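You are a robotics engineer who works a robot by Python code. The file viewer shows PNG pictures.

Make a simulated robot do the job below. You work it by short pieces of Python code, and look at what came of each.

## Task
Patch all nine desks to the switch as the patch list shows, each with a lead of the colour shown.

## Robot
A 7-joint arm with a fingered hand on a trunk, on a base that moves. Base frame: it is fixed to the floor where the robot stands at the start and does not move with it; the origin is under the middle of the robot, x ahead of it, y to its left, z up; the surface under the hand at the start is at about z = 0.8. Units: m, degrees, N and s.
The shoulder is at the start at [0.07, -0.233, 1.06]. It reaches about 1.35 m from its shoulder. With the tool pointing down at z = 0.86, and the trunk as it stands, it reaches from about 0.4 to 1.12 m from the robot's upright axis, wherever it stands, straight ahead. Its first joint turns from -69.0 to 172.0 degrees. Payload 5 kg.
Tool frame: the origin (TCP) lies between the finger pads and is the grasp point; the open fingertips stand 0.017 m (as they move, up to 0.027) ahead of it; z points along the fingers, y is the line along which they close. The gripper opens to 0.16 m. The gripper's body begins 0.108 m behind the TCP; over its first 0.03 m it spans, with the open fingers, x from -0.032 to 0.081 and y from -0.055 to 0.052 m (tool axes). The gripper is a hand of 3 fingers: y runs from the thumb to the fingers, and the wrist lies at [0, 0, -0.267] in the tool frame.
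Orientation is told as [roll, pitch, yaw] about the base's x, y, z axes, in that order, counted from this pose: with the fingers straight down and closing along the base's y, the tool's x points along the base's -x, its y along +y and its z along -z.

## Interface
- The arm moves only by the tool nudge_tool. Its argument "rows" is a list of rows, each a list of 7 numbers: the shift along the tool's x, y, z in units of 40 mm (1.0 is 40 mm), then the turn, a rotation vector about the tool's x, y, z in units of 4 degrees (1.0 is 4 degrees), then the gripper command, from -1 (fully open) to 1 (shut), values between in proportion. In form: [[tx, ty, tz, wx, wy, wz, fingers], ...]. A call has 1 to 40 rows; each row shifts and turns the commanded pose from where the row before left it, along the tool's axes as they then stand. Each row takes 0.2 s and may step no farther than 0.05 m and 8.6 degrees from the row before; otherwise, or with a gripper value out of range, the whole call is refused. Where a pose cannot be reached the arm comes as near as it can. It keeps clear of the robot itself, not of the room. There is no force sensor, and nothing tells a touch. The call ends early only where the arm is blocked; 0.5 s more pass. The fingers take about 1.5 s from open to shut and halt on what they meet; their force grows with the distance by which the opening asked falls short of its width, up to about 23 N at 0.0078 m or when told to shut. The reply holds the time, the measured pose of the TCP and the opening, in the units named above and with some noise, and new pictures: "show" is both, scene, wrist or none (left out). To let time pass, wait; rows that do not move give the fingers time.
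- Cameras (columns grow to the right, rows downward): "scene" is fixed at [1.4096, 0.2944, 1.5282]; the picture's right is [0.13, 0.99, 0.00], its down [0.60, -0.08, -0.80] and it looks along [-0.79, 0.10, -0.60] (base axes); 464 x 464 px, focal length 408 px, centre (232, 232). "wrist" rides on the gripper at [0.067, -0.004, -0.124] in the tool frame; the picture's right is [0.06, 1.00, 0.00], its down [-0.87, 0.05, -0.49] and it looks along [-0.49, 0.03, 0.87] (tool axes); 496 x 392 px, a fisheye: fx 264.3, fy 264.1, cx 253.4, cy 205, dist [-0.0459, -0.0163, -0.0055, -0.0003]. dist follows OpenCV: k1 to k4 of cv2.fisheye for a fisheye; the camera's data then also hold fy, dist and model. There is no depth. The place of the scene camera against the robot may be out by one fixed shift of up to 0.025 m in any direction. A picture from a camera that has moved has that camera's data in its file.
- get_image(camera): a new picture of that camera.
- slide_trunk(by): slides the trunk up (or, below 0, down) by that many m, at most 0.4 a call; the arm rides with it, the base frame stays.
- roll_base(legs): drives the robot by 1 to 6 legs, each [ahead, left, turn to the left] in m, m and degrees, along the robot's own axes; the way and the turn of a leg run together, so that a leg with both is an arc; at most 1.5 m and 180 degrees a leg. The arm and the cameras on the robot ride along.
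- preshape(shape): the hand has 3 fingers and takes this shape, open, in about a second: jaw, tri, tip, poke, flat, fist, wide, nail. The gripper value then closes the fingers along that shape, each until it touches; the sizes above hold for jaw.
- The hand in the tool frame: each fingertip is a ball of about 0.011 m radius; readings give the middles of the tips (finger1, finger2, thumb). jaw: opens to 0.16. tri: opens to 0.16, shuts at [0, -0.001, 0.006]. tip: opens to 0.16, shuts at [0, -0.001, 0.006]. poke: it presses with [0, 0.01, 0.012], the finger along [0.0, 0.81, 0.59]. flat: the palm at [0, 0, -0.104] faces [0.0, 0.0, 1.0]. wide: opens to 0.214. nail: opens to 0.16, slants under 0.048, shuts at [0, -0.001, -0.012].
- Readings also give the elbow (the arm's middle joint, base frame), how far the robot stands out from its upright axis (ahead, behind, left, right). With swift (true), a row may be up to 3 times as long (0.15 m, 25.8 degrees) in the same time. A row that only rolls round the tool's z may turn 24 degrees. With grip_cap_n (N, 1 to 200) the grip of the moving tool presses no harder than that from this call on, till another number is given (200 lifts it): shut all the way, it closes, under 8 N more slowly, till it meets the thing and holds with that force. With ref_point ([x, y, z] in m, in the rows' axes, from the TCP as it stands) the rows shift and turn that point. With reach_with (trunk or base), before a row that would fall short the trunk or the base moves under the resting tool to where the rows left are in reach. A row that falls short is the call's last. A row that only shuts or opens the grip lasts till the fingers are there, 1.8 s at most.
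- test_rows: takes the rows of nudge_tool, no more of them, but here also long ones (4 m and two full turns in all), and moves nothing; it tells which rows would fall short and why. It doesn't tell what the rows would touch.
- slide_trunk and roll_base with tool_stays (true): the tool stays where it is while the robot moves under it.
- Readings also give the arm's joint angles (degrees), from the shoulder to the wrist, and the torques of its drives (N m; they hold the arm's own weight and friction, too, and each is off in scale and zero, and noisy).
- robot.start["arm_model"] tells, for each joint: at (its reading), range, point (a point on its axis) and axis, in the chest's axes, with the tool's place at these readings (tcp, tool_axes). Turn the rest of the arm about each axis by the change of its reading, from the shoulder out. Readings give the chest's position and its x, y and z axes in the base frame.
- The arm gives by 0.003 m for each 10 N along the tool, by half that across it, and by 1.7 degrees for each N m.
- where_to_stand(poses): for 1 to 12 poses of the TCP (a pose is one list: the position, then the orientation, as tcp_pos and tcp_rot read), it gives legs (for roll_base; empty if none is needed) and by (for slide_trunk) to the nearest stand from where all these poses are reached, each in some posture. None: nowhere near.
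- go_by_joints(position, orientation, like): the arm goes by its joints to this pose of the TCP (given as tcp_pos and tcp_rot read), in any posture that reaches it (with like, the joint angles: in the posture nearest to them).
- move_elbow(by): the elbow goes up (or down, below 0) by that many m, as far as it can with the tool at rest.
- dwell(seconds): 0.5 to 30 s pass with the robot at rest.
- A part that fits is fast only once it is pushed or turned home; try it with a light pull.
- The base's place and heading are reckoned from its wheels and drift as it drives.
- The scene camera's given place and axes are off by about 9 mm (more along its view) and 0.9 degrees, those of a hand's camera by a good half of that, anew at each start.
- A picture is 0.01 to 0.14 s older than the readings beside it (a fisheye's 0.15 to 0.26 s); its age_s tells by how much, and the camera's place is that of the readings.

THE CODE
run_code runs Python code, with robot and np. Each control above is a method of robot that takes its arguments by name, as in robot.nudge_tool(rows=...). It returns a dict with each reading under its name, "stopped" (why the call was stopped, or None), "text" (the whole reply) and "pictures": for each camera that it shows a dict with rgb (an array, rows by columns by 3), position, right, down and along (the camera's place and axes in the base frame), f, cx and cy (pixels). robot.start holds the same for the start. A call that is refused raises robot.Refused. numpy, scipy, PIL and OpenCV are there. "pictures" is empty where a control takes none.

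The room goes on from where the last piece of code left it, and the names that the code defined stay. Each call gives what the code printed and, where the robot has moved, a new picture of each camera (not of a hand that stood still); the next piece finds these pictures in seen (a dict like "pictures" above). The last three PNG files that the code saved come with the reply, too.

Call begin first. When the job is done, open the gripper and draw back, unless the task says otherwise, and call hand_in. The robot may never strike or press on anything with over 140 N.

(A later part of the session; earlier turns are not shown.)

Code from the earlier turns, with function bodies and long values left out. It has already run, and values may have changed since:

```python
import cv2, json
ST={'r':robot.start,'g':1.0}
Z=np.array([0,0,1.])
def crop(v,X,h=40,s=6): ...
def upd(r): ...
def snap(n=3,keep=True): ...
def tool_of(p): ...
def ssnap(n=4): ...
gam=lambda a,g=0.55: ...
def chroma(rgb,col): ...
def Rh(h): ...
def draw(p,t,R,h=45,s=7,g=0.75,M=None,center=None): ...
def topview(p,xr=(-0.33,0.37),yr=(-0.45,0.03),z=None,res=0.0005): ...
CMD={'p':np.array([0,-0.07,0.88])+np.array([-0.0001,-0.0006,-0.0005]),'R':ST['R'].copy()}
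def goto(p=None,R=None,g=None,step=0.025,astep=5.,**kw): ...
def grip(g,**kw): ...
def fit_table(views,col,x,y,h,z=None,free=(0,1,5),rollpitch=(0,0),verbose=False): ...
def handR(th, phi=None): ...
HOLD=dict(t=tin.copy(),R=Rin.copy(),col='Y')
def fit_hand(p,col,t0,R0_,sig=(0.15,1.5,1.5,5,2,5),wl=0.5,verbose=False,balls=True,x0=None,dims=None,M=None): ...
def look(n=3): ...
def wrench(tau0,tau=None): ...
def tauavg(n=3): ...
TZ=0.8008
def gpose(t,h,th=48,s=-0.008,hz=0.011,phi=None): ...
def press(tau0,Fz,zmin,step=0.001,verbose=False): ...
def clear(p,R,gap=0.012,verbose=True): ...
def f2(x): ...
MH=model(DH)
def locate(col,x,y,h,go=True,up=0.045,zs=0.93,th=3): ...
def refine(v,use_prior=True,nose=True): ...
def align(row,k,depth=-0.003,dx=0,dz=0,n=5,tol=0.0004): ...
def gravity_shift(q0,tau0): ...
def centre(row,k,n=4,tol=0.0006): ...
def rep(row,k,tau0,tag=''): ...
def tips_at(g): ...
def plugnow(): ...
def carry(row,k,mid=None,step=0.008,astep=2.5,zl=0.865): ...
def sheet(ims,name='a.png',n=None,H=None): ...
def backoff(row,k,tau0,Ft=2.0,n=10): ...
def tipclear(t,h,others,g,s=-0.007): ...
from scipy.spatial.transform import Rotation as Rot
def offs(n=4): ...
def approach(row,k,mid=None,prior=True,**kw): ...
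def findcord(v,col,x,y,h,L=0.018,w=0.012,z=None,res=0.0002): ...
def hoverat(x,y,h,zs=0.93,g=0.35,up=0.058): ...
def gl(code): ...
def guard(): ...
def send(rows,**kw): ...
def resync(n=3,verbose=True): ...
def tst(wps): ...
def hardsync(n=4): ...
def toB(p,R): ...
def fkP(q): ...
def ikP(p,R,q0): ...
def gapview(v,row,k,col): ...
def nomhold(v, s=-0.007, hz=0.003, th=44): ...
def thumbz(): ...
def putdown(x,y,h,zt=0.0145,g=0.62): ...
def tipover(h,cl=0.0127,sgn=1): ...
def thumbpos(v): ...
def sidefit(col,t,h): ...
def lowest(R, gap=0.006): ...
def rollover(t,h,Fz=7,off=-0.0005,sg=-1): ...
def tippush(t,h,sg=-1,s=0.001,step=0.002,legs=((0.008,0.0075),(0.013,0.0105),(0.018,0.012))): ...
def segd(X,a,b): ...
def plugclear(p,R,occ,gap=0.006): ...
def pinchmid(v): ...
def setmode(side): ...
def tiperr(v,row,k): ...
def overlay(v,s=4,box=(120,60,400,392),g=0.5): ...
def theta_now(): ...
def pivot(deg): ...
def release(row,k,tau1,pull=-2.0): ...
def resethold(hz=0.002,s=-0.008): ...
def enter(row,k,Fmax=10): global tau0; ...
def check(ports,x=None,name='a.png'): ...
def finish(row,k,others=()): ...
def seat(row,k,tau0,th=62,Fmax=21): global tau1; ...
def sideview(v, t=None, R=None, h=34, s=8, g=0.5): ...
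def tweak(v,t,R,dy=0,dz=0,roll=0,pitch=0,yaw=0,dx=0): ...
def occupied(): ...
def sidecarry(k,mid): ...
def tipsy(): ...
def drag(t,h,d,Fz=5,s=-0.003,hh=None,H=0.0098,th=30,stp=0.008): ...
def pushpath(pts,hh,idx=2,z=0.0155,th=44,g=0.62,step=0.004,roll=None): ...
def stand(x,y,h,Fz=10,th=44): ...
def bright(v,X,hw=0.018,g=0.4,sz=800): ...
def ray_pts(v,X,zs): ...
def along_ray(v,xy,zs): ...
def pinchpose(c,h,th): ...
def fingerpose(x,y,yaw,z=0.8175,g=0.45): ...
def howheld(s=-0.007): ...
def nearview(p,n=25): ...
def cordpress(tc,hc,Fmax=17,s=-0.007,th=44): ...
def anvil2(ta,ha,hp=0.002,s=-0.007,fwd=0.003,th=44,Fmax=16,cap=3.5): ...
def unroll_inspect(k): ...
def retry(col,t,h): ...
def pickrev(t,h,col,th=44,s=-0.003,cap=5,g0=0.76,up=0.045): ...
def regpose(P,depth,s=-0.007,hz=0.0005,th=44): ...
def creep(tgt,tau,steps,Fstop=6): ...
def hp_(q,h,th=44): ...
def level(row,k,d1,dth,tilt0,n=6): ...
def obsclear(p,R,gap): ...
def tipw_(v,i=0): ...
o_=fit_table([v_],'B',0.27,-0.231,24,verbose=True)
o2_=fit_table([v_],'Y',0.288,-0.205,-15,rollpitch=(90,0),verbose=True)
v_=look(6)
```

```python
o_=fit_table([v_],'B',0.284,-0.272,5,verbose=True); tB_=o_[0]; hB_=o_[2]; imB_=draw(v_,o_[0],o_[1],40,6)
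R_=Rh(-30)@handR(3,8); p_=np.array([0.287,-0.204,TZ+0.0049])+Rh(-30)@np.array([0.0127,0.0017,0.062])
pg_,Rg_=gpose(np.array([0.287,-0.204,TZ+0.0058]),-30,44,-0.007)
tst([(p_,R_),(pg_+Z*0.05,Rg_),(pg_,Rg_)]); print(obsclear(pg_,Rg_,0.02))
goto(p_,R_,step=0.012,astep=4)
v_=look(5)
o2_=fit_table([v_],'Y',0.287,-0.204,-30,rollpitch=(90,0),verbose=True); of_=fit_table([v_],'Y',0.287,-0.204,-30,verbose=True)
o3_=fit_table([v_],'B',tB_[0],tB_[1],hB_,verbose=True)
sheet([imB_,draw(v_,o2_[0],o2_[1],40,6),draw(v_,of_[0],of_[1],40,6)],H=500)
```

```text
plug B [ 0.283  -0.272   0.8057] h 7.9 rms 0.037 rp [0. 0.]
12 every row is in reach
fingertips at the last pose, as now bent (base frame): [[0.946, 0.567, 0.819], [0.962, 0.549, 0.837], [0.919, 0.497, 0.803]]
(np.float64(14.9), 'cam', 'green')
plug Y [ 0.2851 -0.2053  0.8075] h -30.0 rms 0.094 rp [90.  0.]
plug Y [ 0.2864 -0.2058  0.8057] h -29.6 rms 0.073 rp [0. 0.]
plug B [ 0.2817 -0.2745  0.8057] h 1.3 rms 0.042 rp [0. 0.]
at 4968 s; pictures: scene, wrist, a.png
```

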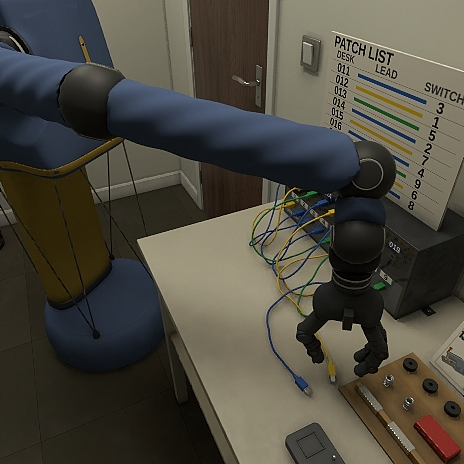

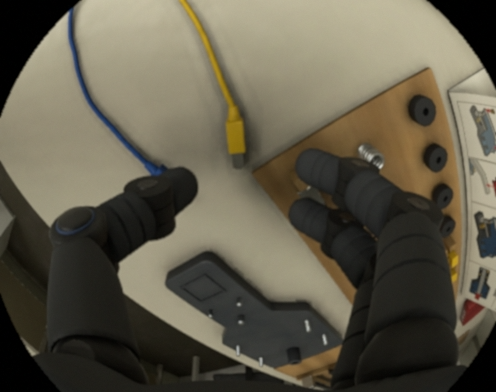

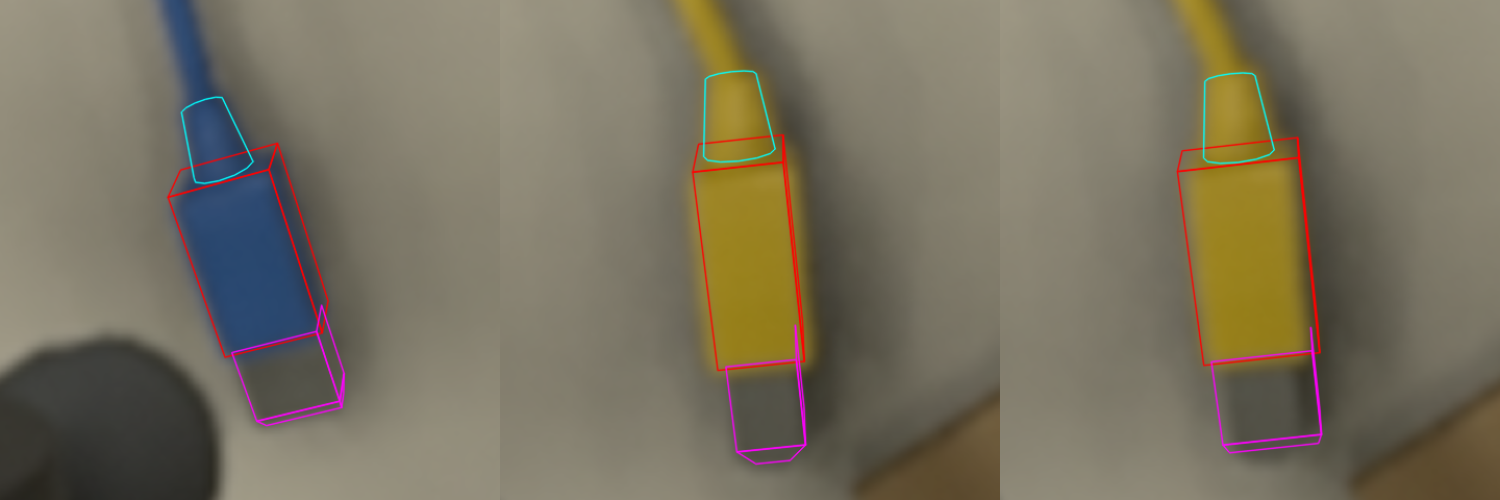

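```python
tY_=np.array([0.2856,-0.2055,TZ+0.0058]); hY_=-29.8
pg_,Rg_=gpose(tY_,hY_,44,-0.007)
goto(pg_+Z*0.05,Rg_,g=0.77,step=0.012,astep=4)
resync(3)
goto(pg_+0.012*Z,Rg_,step=0.008); tau0_=tauavg(3); v_=snap()
t1_,R1_,d_,rms_=fit_hand(v_,'Y',tY_,Rh(hY_),sig=(0.15,2,1,1,1,2),verbose=True); im1_=draw(v_,t1_,R1_,36,6,M=MH)
lat_=np.clip(d_[1],-2.5,2.5)/1000; pg_,Rg_=gpose(tY_+Rh(hY_)[:,1]*lat_,hY_,44,-0.007)
goto(pg_+0.007*Z,Rg_,step=0.003); upd(robot.dwell(seconds=0.5)); F_=press(tau0_,4,pg_[2]-0.003)
def tipsz_():
    v=look(3); a,B=tool_of(v); T=a+np.array(v['tips'])@B.T
    print('tips z',np.round((T[:,2]-TZ)*1000,1),'dist %.1f'%(1000*np.linalg.norm(T[0]-T[2])),'F',np.round(wrench(tau0_),1),'nf',v.get('nf')); return v
tipsz_()
grip(0.87); upd(robot.dwell(seconds=0.5)); tipsz_(); F_=press(tau0_,9,pg_[2]-0.005); tipsz_()
grip(1,grip_cap_n=4); v_=tipsz_(); F_=press(tau0_,12,pg_[2]-0.005); v_=tipsz_()
setmode(True); v_=look(8); im2_=sideview(v_,*nomhold(v_,s=-0.007,hz=0.0065))
sheet([im1_,im2_],H=500)
```

```text
resync [-0.4 -0.8 -2. ] [-0.34 -0.22  0.01]
hand fit [ 0.12  1.34  1.56  1.63 -1.37  0.55 -4.11 -0.48] rms 0.33 tip shift [0.11 1.57 2.15]
tips z [16.5 34.4 14.1] dist 43.1 F [ 0.  -0.3 -5.4] nf 0
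tips z [13.3 32.7 14.1] dist 33.5 F [ 0.6 -0.2 -0.6] nf 0
tips z [15.3 33.6 13.2] dist 34.9 F [ 0.6 -0.3 -9.9] nf 0
tips z [12.5 28.9 14.7] dist 31.2 F [ 0.7  0.5 -6.2] nf 0
tips z [11.6 29.  14.8] dist 29.7 F [  1.    2.7 -10.3] nf 0
at 5000 s; pictures: scene, wrist, a.png
```

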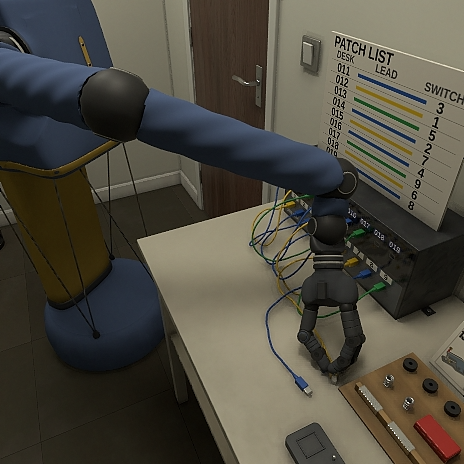

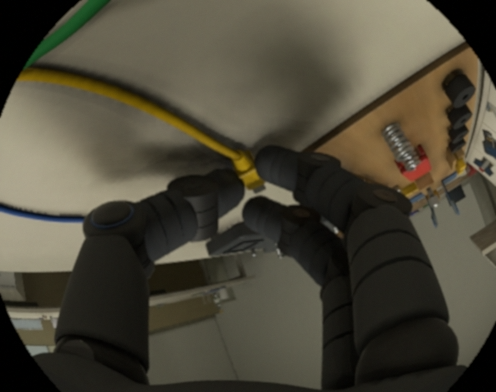

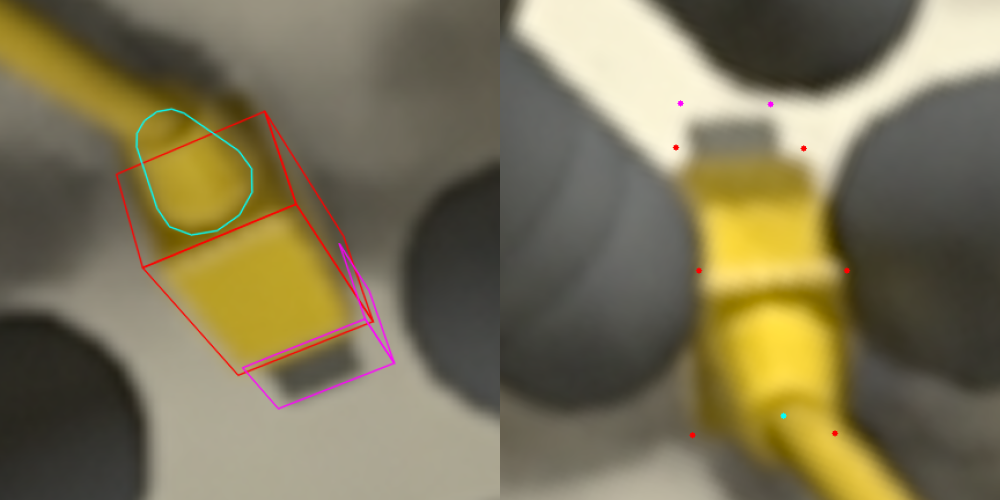

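```python
grip(1,grip_cap_n=8); v_=tipsz_(); ims_=[sideview(v_,*nomhold(v_,s=-0.007,hz=0.0065))]
goto(CMD['p']+Z*0.006,step=0.0015); v_=tipsz_(); ims_.append(sideview(v_,*nomhold(v_,s=-0.007,hz=0.0065)))
goto(CMD['p']+Z*0.012,step=0.002); v_=tipsz_(); ims_.append(sideview(v_,*nomhold(v_,s=-0.007,hz=0.0065)))
sheet(ims_,H=500)
```

```text
tips z [11.8 30.4 14.6] dist 28.8 F [  1.7   2.8 -10.9] nf 0
tips z [13.6 32.2 15.7] dist 30.0 F [ 0.6 -0.5 -0.1] nf 0
tips z [24.1 42.8 26.2] dist 30.1 F [ 0.9 -0.2 -0.1] nf 0
at 5006 s; pictures: scene, wrist, a.png
```

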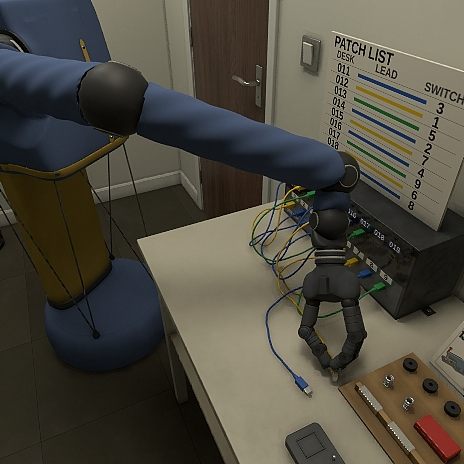

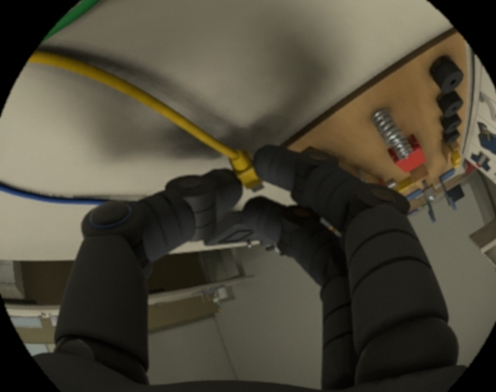

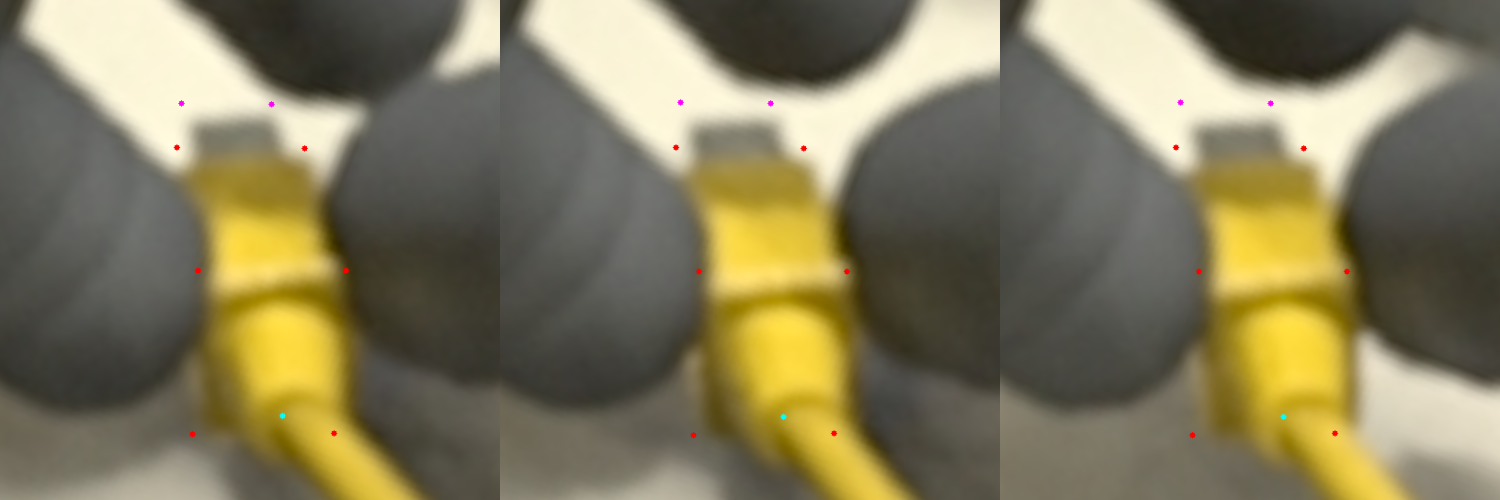

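```python
ha_=-18; ta_=tB_+Rh(hB_)@np.array([0.006,0,0])
m_=(np.array(ST['r']['fingertips'][0])+np.array(ST['r']['fingertips'][2]))/2
R_=Rh(ha_)@handR(44); c_=np.array([ta_[0],ta_[1],TZ+0.0185])+Rh(ha_)@np.array([-0.004,-0.0012,0])
goto(CMD['p']+Z*0.007,step=0.003)
p1_=c_+Z*0.013-R_@m_; p0_=CMD['p'].copy(); R0_=CMD['R'].copy(); ims_=[]
for f_ in (0.5,1.0):
    goto(p0_+(p1_-p0_)*f_,Rot.from_rotvec(Rot.from_matrix(R_@R0_.T).as_rotvec()*f_).as_matrix()@R0_,step=0.003,astep=1)
    v_=tipsz_(); ims_.append(sideview(v_,*nomhold(v_,s=-0.007,hz=0.0065)))
    if np.linalg.norm(v_['tips'][0]-v_['tips'][2])<0.027: break
setmode(False); ims_.append(draw(v_,tB_,Rh(hB_),50,5)); setmode(True)
sheet(ims_,H=500)
```

```text
tips z [33.  51.8 35.4] dist 30.1 F [-0.2  0.3 -0.7] nf 0
tips z [34.5 52.4 36. ] dist 31.1 F [-0.7  1.  -0.7] nf 0
at 5013 s; pictures: scene, wrist, a.png
```

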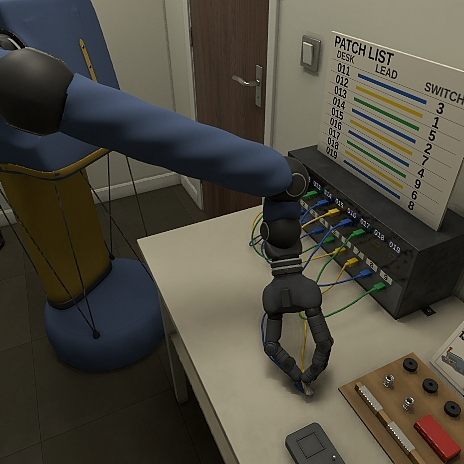

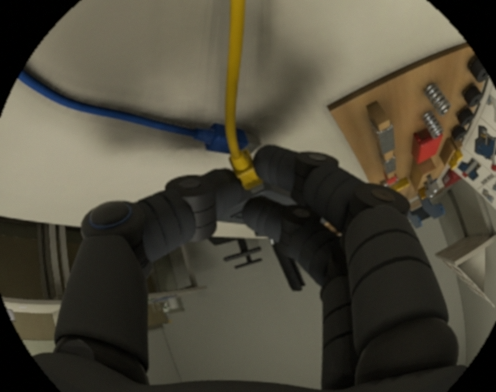

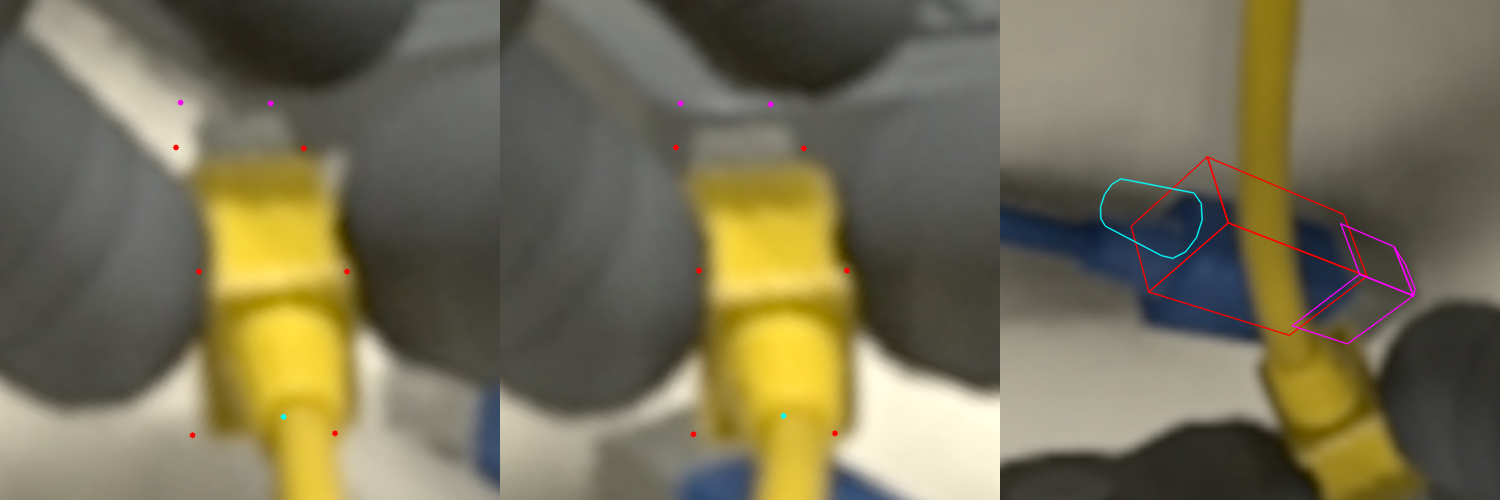

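```python
setmode(False)
v_=look(10)
oa_=fit_table([v_],'B',tB_[0],tB_[1],hB_,verbose=True)
ob_=fit_table([v_],'B',tB_[0],tB_[1],hB_,free=(1,2,5),verbose=True)
oc_=fit_table([v_],'B',tB_[0],tB_[1],hB_,free=(0,1,2,5),verbose=True)
sheet([draw(v_,o[0],o[1],40,6) for o in (oa_,ob_,oc_)],H=480); setmode(True)
print(pinchmid(v_),c_, CMD['p']-ST['p'])
```

```text
plug B [ 0.29   -0.2692  0.8057] h 32.1 rms 0.274 rp [0. 0.]
plug B [ 0.283  -0.2682  0.8211] h 4.2 rms 0.270 rp [0. 0.]
plug B [ 0.2371 -0.2459  0.8533] h -0.2 rms 0.236 rp [0. 0.]
[ 0.2849 -0.2701  0.8361] [ 0.2847 -0.2711  0.8193] [ 0.0011 -0.0021 -0.0039]
at 5014 s; pictures: scene, wrist, a.png
```

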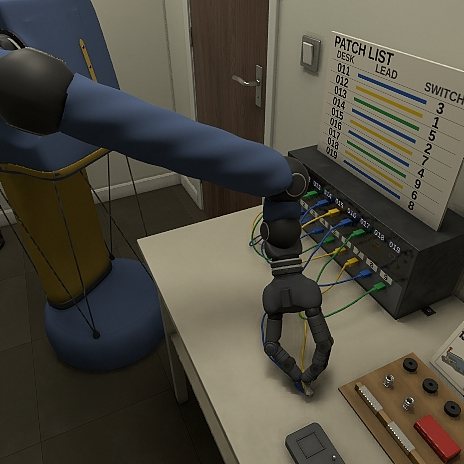

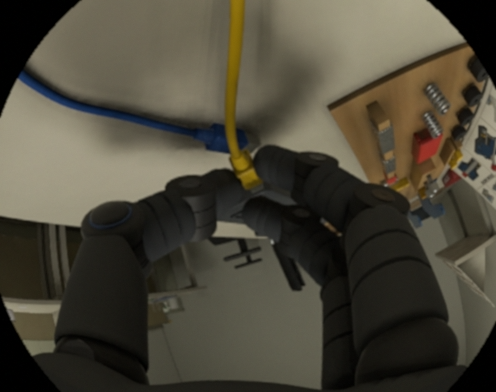

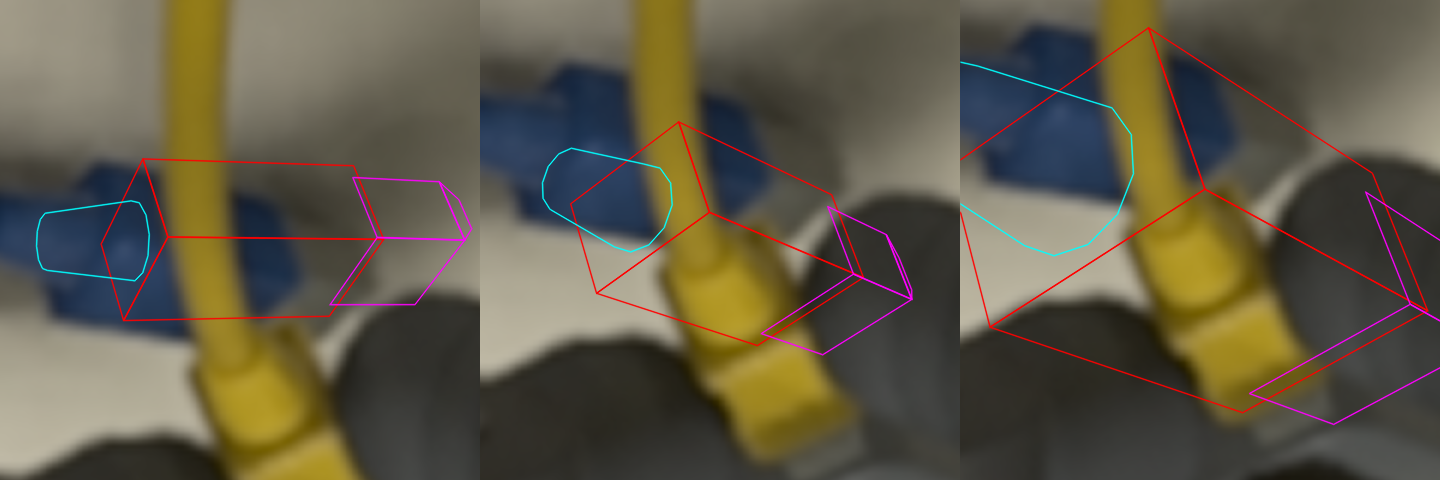

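```python
def masked_(v,col):
    w=dict(v); a=v['rgb'].astype(np.float32).copy()
    m=cv2.dilate((chroma(v['rgb'],col)>0.25).astype(np.uint8),np.ones((3,3),np.uint8))>0
    a[m]=25; w['rgb']=a; return w
setmode(False)
w_=masked_(v_,'Y')
oa_=fit_table([w_],'B',tB_[0],tB_[1],hB_,verbose=True)
ob_=fit_table([w_],'B',tB_[0],tB_[1],hB_,free=(1,2,5),verbose=True)
sheet([draw(w_,oa_[0],oa_[1],40,6),draw(v_,ob_[0],ob_[1],40,6)],H=480); setmode(True)
```

```text
plug B [ 0.2851 -0.2747  0.8057] h 20.6 rms 0.044 rp [0. 0.]
plug B [ 0.283  -0.2734  0.8073] h 20.8 rms 0.046 rp [0. 0.]
at 5014 s; pictures: a.png
```

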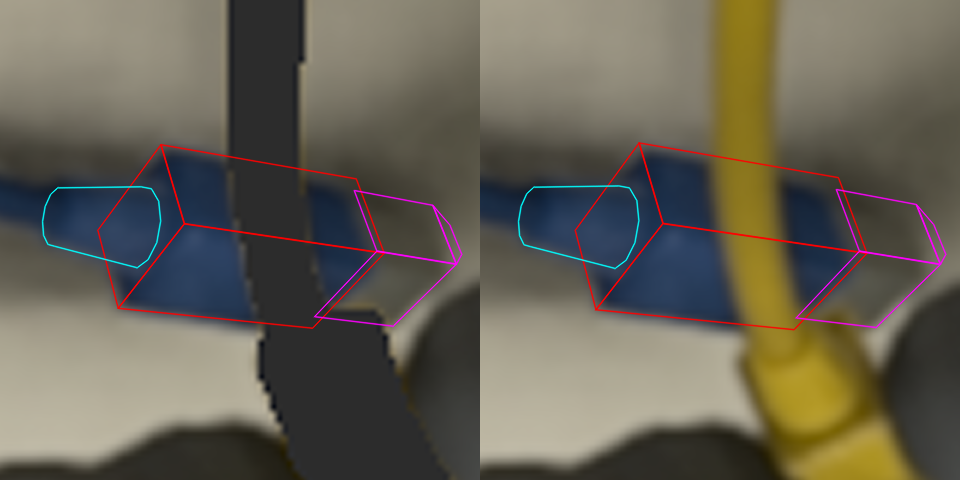

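```python
tB_=np.array([0.2843,-0.2742,TZ+0.0049]); hB_=18.5
ha_=-8; ta_=tB_+Rh(hB_)@np.array([0.005,0,0])
m_=(np.array(ST['r']['fingertips'][0])+np.array(ST['r']['fingertips'][2]))/2
resync(2)
R_=Rh(ha_)@handR(44); c_=np.array([ta_[0],ta_[1],TZ+0.0185])+Rh(ha_)@np.array([-0.004,-0.0012,0])
goto(c_+Z*0.016-R_@m_,R_,step=0.003,astep=1)
v_=tipsz_(); v_=look(8); ims_=[sideview(v_,*nomhold(v_,s=-0.007,hz=0.0065))]
setmode(False); oa_=fit_table([masked_(v_,'Y')],'B',tB_[0],tB_[1],hB_,verbose=True); ims_.append(draw(v_,oa_[0],oa_[1],40,6)); setmode(True)
print(pinchmid(v_),c_)
sheet(ims_,H=500)
```

```text
resync [-1.1  2.1  3.9] [ 0.2  -0.03 -0.1 ]
tips z [31.9 49.9 33.7] dist 31.1 F [-0.7  3.  -1.8] nf 0
plug B [ 0.2813 -0.2889  0.8057] h 32.9 rms 0.053 rp [0. 0.]
[ 0.2867 -0.2732  0.8336] [ 0.2849 -0.2732  0.8193]
at 5020 s; pictures: scene, wrist, a.png
```

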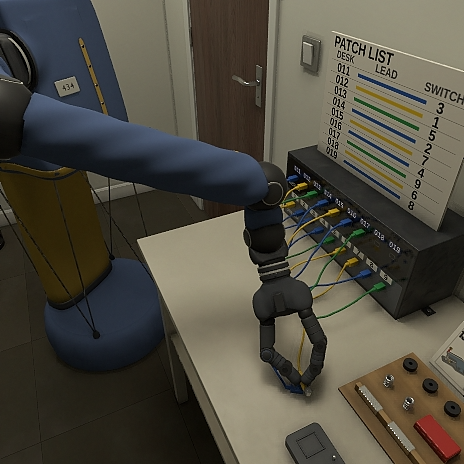

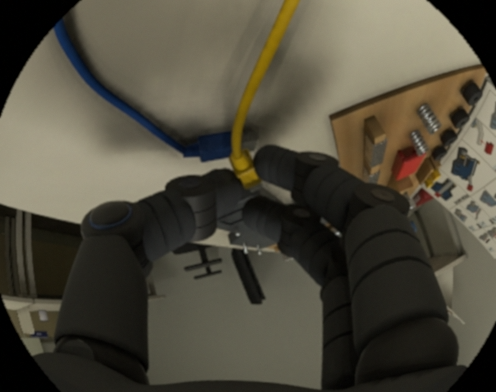

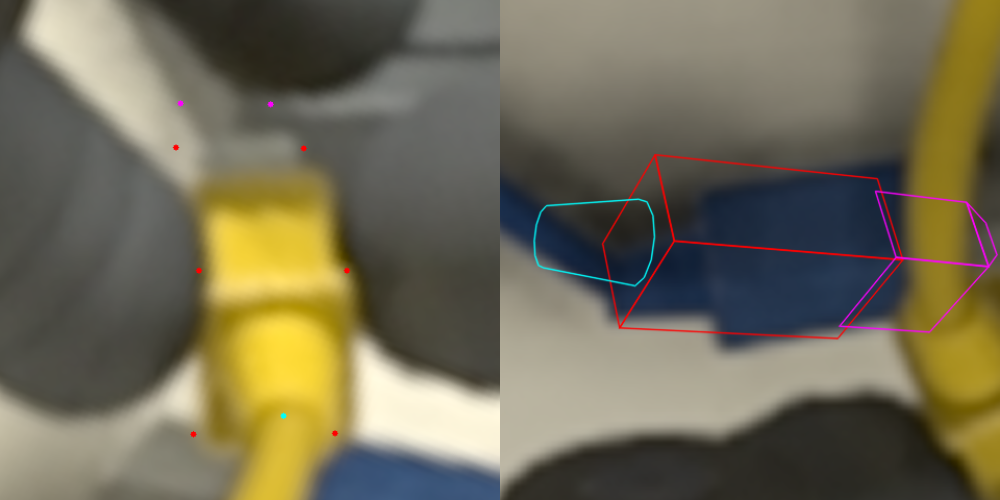

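```python
p_=ssnap(6)
a_,B_=tool_of(v_); cam_=a_+B_@np.array([0.067,-0.004,-0.124]); print(cam_,cam_[2]-TZ)
setmode(False); ob_=fit_table([masked_(v_,'Y')],'B',0.282,-0.284,60,verbose=True); im_=draw(v_,ob_[0],ob_[1],50,5); setmode(True)
sheet([gam(crop(p_,np.array([0.2,-0.24,0.84]),75,5)),gam(v_['rgb']),im_],H=640)
```

```text
[ 0.1595 -0.2384  0.8886] 0.08776823424692737
plug B [ 0.2866 -0.284   0.8057] h 61.8 rms 0.022 rp [0. 0.]
at 5020 s; pictures: a.png
```

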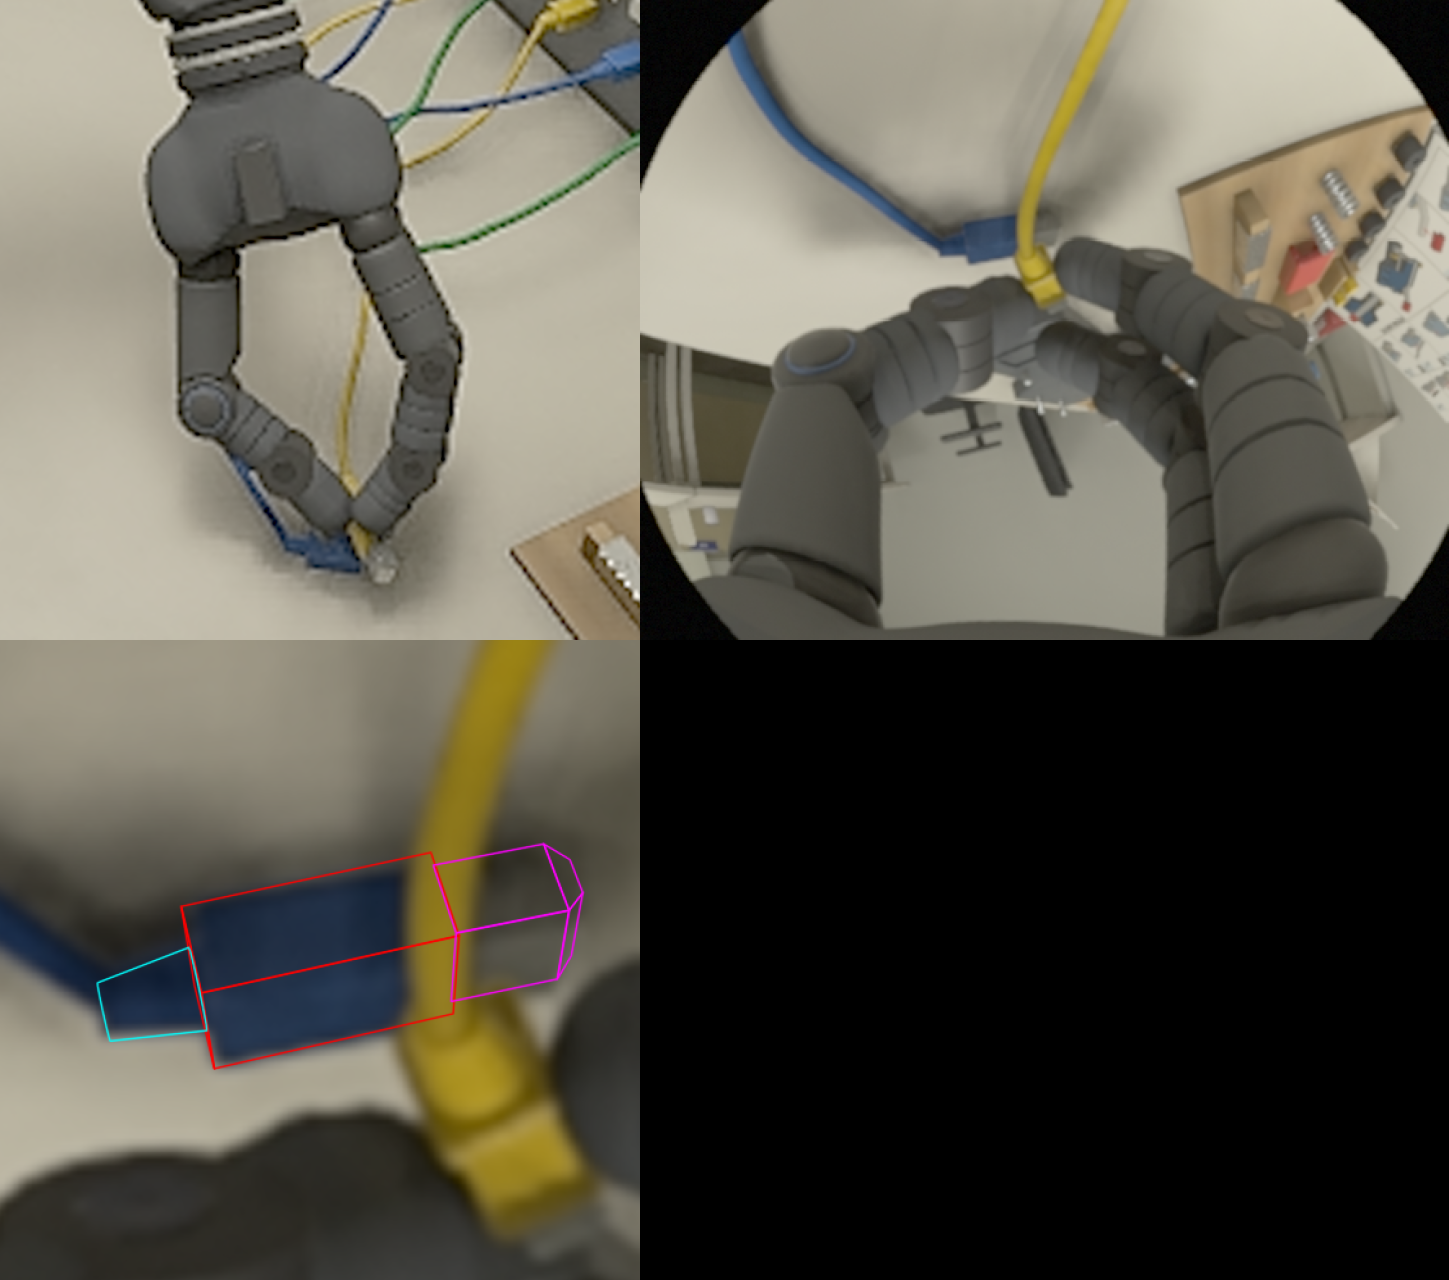

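```python
goto(CMD['p']+Z*0.004,step=0.003)
pg_,Rg_=gpose(np.array([0.268,-0.208,TZ+0.0049]),-20,44,-0.007)
goto(pg_+Z*0.024,Rg_,step=0.004,astep=1.2)
tau0_=tauavg(3); v_=tipsz_(); ims_=[sideview(v_,*nomhold(v_,s=-0.007,hz=0.0065))]
goto(pg_+Z*0.010,Rg_,step=0.003)
for i in range(10):
    F_=wrench(tau0_,tauavg(2))
    if F_[2]<-3 or thumbz()<0.0150: break
    goto(CMD['p']-Z*0.0015,step=0.001)
v_=tipsz_()
grip(0.85); goto(CMD['p']+Z*0.003,step=0.002); grip(0.75)
goto(CMD['p']+Z*0.04,step=0.006)
setmode(False)
goto(np.array([0.275,-0.25,0.89]),Rh(10)@handR(5,8),g=0.35,step=0.012,astep=4)
v_=look(6)
sheet(ims_+[gam(v_['rgb']),gam(topview(v_,xr=(0.12,0.38),yr=(-0.36,-0.12),res=0.0003))],H=600)
```

```text
tips z [32.7 50.5 34.1] dist 31.1 F [ 0.2  0.3 -0.2] nf 0
tips z [13.  30.8 14.3] dist 31.1 F [ 0.2 -0.1 -1.4] nf 0
at 5044 s; pictures: scene, wrist, a.png
```

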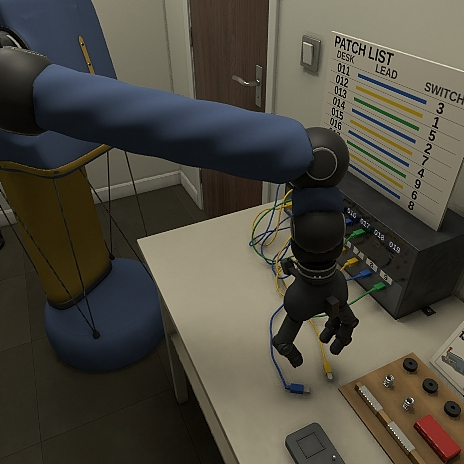

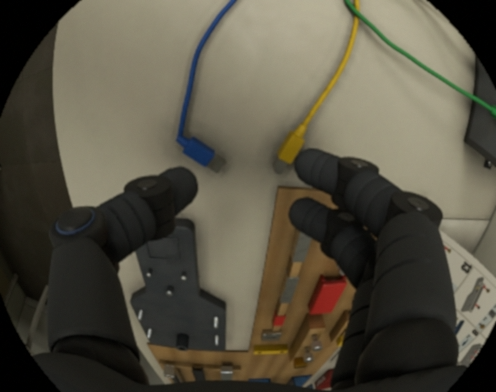

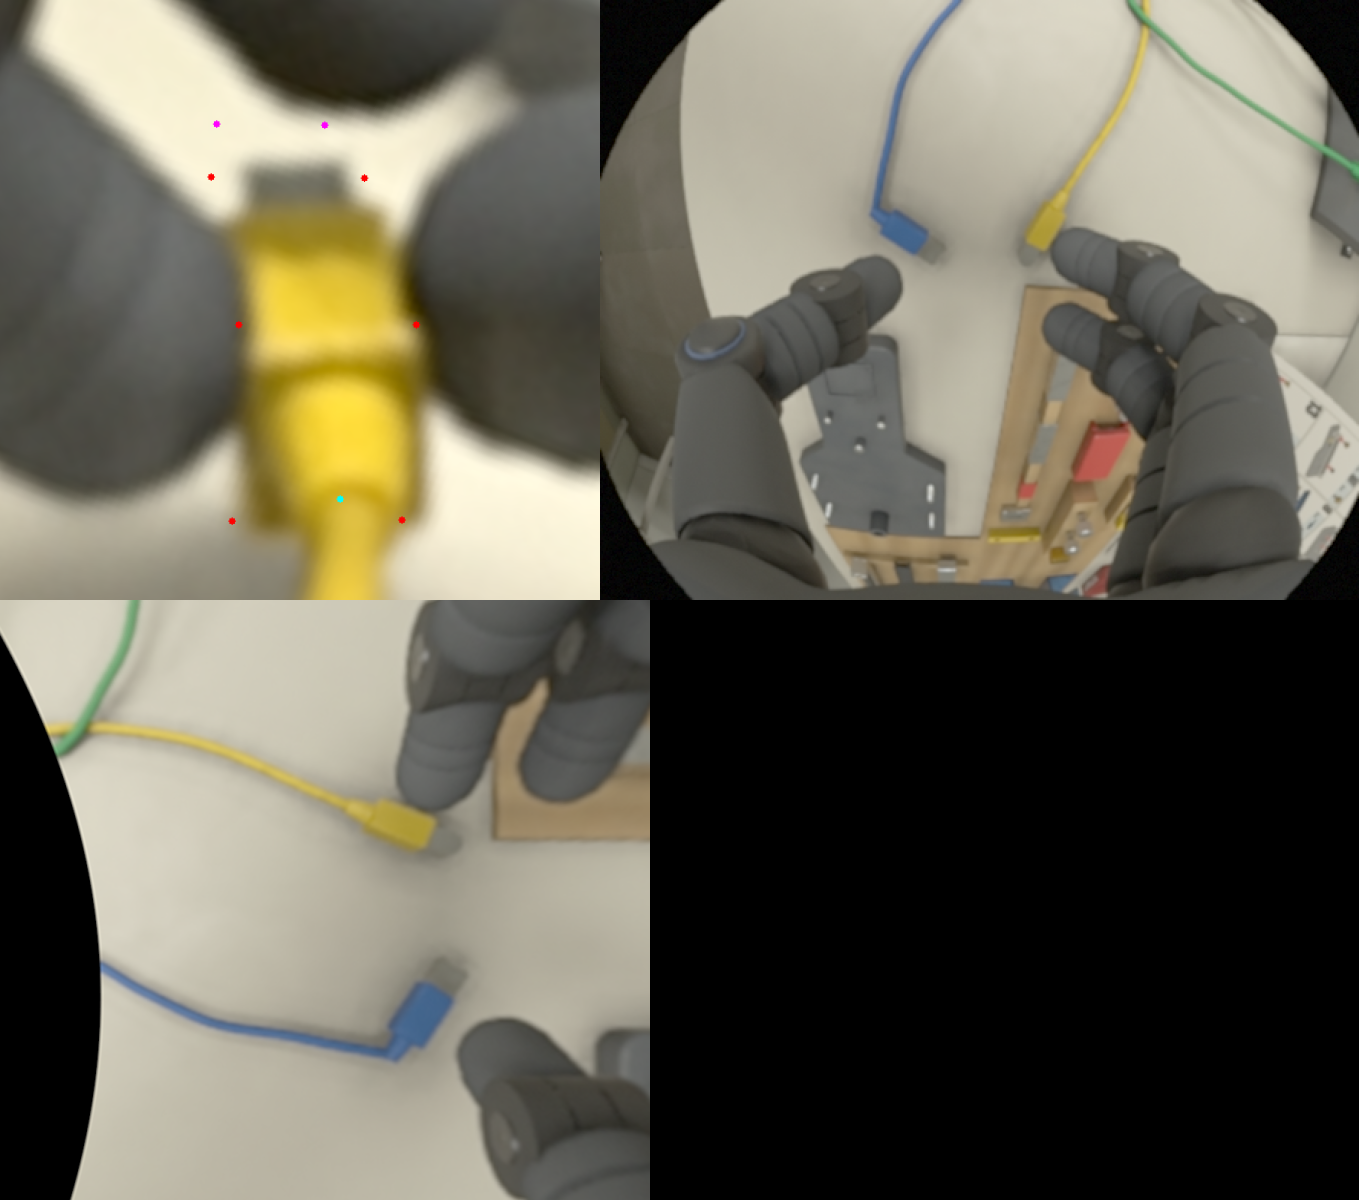

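```python
def pick3(t,h,col,side,cap=8,lift=0.012,s=-0.007,g0=0.77,up=0.05):
    global tau0_
    setmode(False)
    pg,Rg=gpose(t,h,44,s)
    if clear(pg,Rg,0.021,False)<0.002: raise RuntimeError('too near the box')
    goto(pg+Z*up,Rg,g=g0,step=0.012,astep=4); resync(3)
    goto(pg+0.012*Z,Rg,step=0.008); tau0_=tauavg(3); v=snap()
    t1,R1,d,rms=fit_hand(v,col,t,Rh(h),sig=(0.15,2,1,1,1,2),verbose=True); ims=[draw(v,t1,R1,36,6,M=MH)]
    lat=np.clip(d[1],-2.5,2.5)/1000; pg,Rg=gpose(t+Rh(h)[:,1]*lat,h,44,s)
    goto(pg+0.007*Z,Rg,step=0.003); upd(robot.dwell(seconds=0.5)); press(tau0_,4,pg[2]-0.003); tipsz_()
    grip(0.87 if side else 0.84); upd(robot.dwell(seconds=0.5)); press(tau0_,9,pg[2]-0.005); tipsz_()
    grip(1,grip_cap_n=4); upd(robot.dwell(seconds=0.5)); press(tau0_,12,pg[2]-0.005); tipsz_()
    setmode(side); hz=0.0065 if side else 0.008; HOLD['col']=col
    grip(1,grip_cap_n=cap); v=tipsz_(); ims.append(sideview(v,*nomhold(v,s=s,hz=hz)))
    goto(CMD['p']+Z*0.006,step=0.0015); goto(CMD['p']+Z*(lift-0.002),step=0.002); v=tipsz_(); ims.append(sideview(v,*nomhold(v,s=s,hz=hz)))
    return v,ims
def lay_(x,y,h,step=0.004):
    global tau0_
    pg,Rg=gpose(np.array([x,y,TZ+0.0049]),h,44,-0.007)
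    goto(pg+Z*0.012,Rg,step=step,astep=1.5); tau0_=tauavg(3)
    for i in range(12):
        F=wrench(tau0_,tauavg(2))
        if F[2]<-3 or thumbz()<0.0148: break
        goto(CMD['p']-Z*0.0015,step=0.001)
    tipsz_(); grip(0.83); goto(CMD['p']+Z*0.003,step=0.002); grip(0.73); goto(CMD['p']+Z*0.04,step=0.006); setmode(False)
tB_,hB_,v_,imB_=locate('B',0.288,-0.286,55,go=False)
v_,ims_=pick3(tB_,hB_,'B',False,cap=6,lift=0.008)
sheet([imB_]+ims_,H=450)
```

```text
plug B [ 0.2872 -0.2874  0.8057] h 54.9 rms 0.062 rp [0. 0.]
resync [-1.4 -1.1 -1.2] [-0.51  0.13 -0.18]
hand fit [-0.02  0.72  0.7  -0.97 -1.45 -0.14  7.06  0.48] rms 0.40 tip shift [-0.03  0.67  1.32]
tips z [18.3 36.5 14.1] dist 43.5 F [ 1.8  1.  -5.5] nf 0
tips z [11.2 30.2 12.4] dist 34.1 F [-3.9  0.2 -9.9] nf 0
tips z [12.2 30.7 14.7] dist 31.6 F [ -1.5   1.6 -12.2] nf 0
tips z [12.1 29.4 14.5] dist 31.6 F [ -0.6   2.2 -12.9] nf 0
tips z [17.3 35.6 18.1] dist 31.7 F [ 0.3  0.6 -0.8] nf 0
at 5081 s; pictures: scene, wrist, a.png
```

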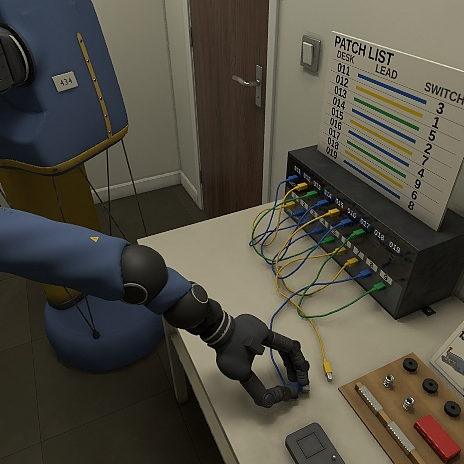

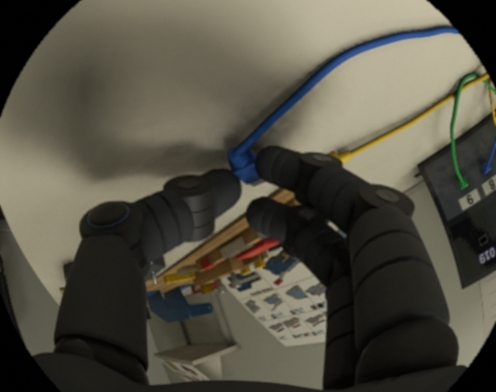

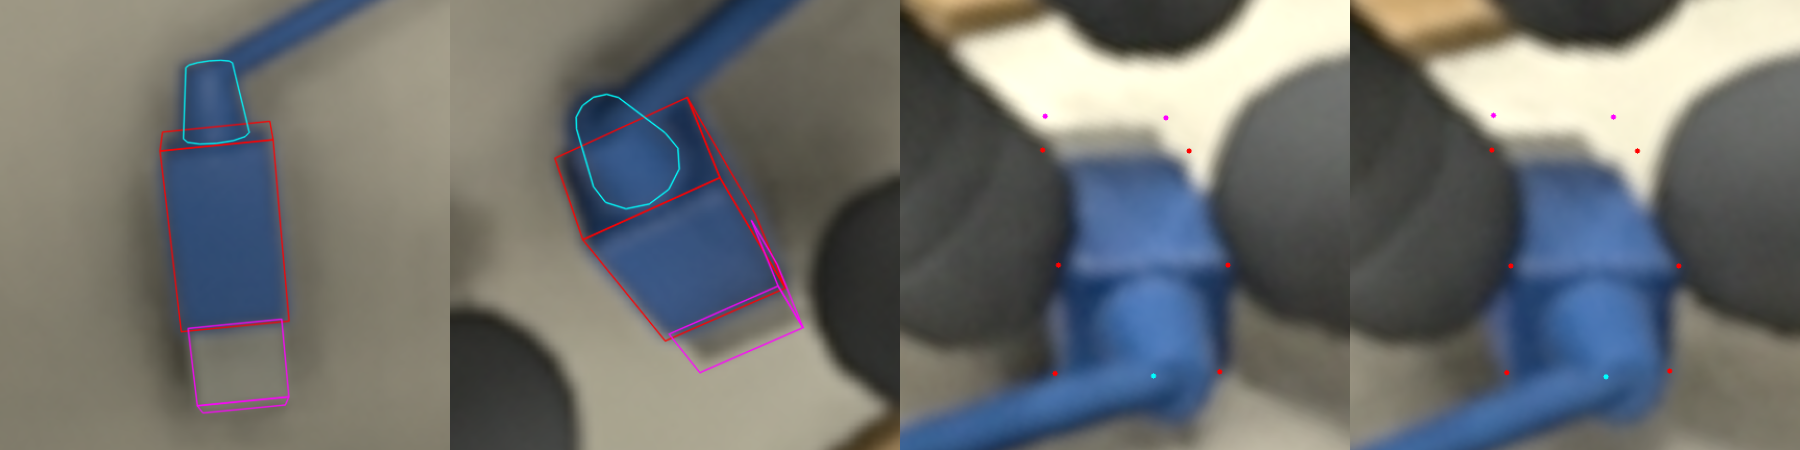

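```python
ims_=[]
for x_,y_,h_ in [(0.262,-0.288,30),(0.225,-0.275,10),(0.247,-0.258,-8)]:
    pg_,Rg_=gpose(np.array([x_,y_,TZ+0.0049]),h_,44,-0.007)
    goto(pg_+Z*0.011,Rg_,step=0.003,astep=1.5); v_=tipsz_()
    if np.linalg.norm(v_['tips'][0]-v_['tips'][2])<0.028: raise RuntimeError('lost')
ims_.append(sideview(v_,*nomhold(v_,s=-0.007,hz=0.008)))
lay_(0.247,-0.258,-8)
goto(np.array([0.262,-0.245,0.88]),Rh(-10)@handR(5,8),g=0.35,step=0.012,astep=4)
v_=look(6)
sheet(ims_+[gam(v_['rgb']),gam(topview(v_,xr=(0.12,0.38),yr=(-0.36,-0.12),res=0.0003))],H=560)
```

```text
tips z [22.8 41.1 23.7] dist 31.7 F [-1.7 -2.4  1.7] nf 0
tips z [20.7 38.9 21.5] dist 31.7 F [-5.4 -7.3  7.3] nf 0
tips z [22.3 40.3 23. ] dist 31.7 F [-6.7 -8.1 11.5] nf 0
tips z [11.8 29.9 14.2] dist 31.1 F [ 0.2  0.1 -0.4] nf 0
at 5115 s; pictures: scene, wrist, a.png
```

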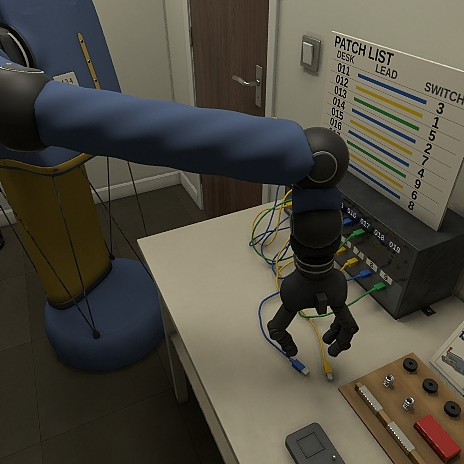

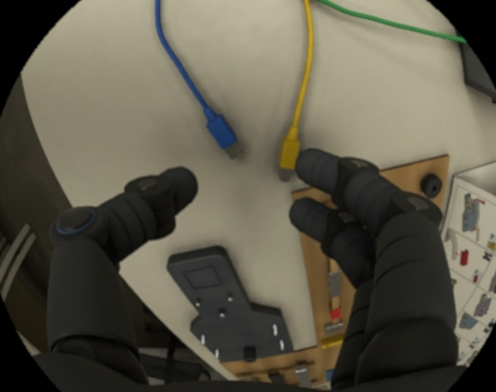

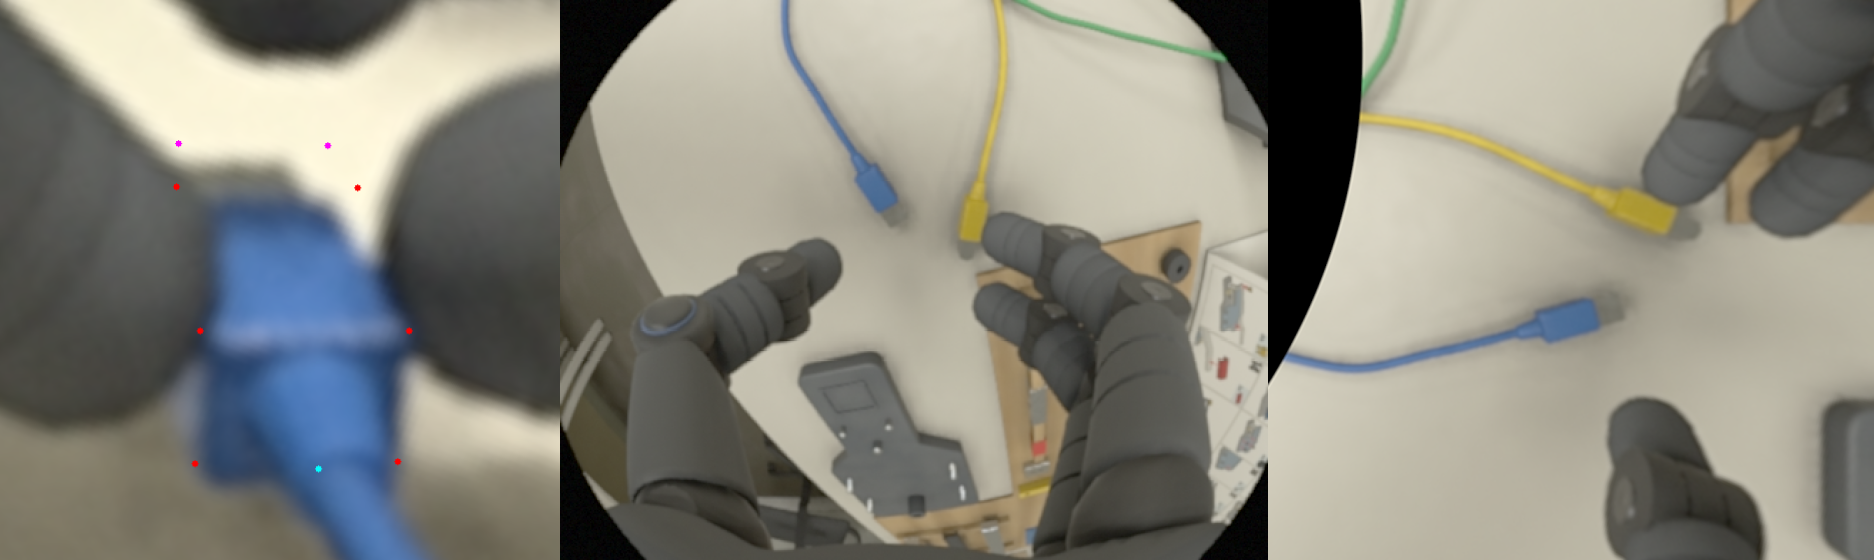

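```python
o_=fit_table([v_],'B',0.249,-0.2575,15,verbose=True); tB_=o_[0]; hB_=o_[2]
R_=Rh(-20)@handR(3,8); p_=np.array([0.281,-0.21,TZ+0.0049])+Rh(-20)@np.array([0.0127,0.0017,0.062])
goto(p_,R_,step=0.012,astep=4)
v_=look(5)
o2_=fit_table([v_],'Y',0.281,-0.21,-20,rollpitch=(90,0),verbose=True); of_=fit_table([v_],'Y',0.281,-0.21,-20,verbose=True)
tY_=(o2_[0]+of_[0])/2; tY_[2]=TZ+0.0058; hY_=(o2_[2]+of_[2])/2; imY_=draw(v_,o2_[0],o2_[1],40,6)
v_,ims_=pick3(tY_,hY_,'Y',True,cap=8,lift=0.012)
sheet([imY_]+ims_,H=450)
```

```text
plug B [ 0.2473 -0.257   0.8057] h 16.0 rms 0.033 rp [0. 0.]
plug Y [ 0.278  -0.2094  0.8075] h -22.2 rms 0.099 rp [90.  0.]
plug Y [ 0.2792 -0.2099  0.8057] h -22.0 rms 0.072 rp [0. 0.]
resync [-0.9 -0.6  0. ] [ 0.41 -0.07  0.18]
hand fit [ 0.13  0.51  1.74  1.91 -1.28  1.34  2.31 -1.9 ] rms 0.33 tip shift [0.11 1.07 2.29]
tips z [16.5 35.4 12.9] dist 42.3 F [-0.7  0.9 -6. ] nf 0
tips z [14.7 32.9 14.1] dist 36.3 F [ -1.4   1.4 -10.1] nf 0
tips z [11.5 29.3 13.2] dist 29.8 F [  0.9   2.2 -12.3] nf 0
tips z [11.3 28.  13.3] dist 29.6 F [  0.6   2.1 -12.5] nf 0
tips z [22.9 40.4 24.8] dist 30.7 F [ 0.3 -0.  -0.4] nf 0
at 5151 s; pictures: scene, wrist, a.png
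```

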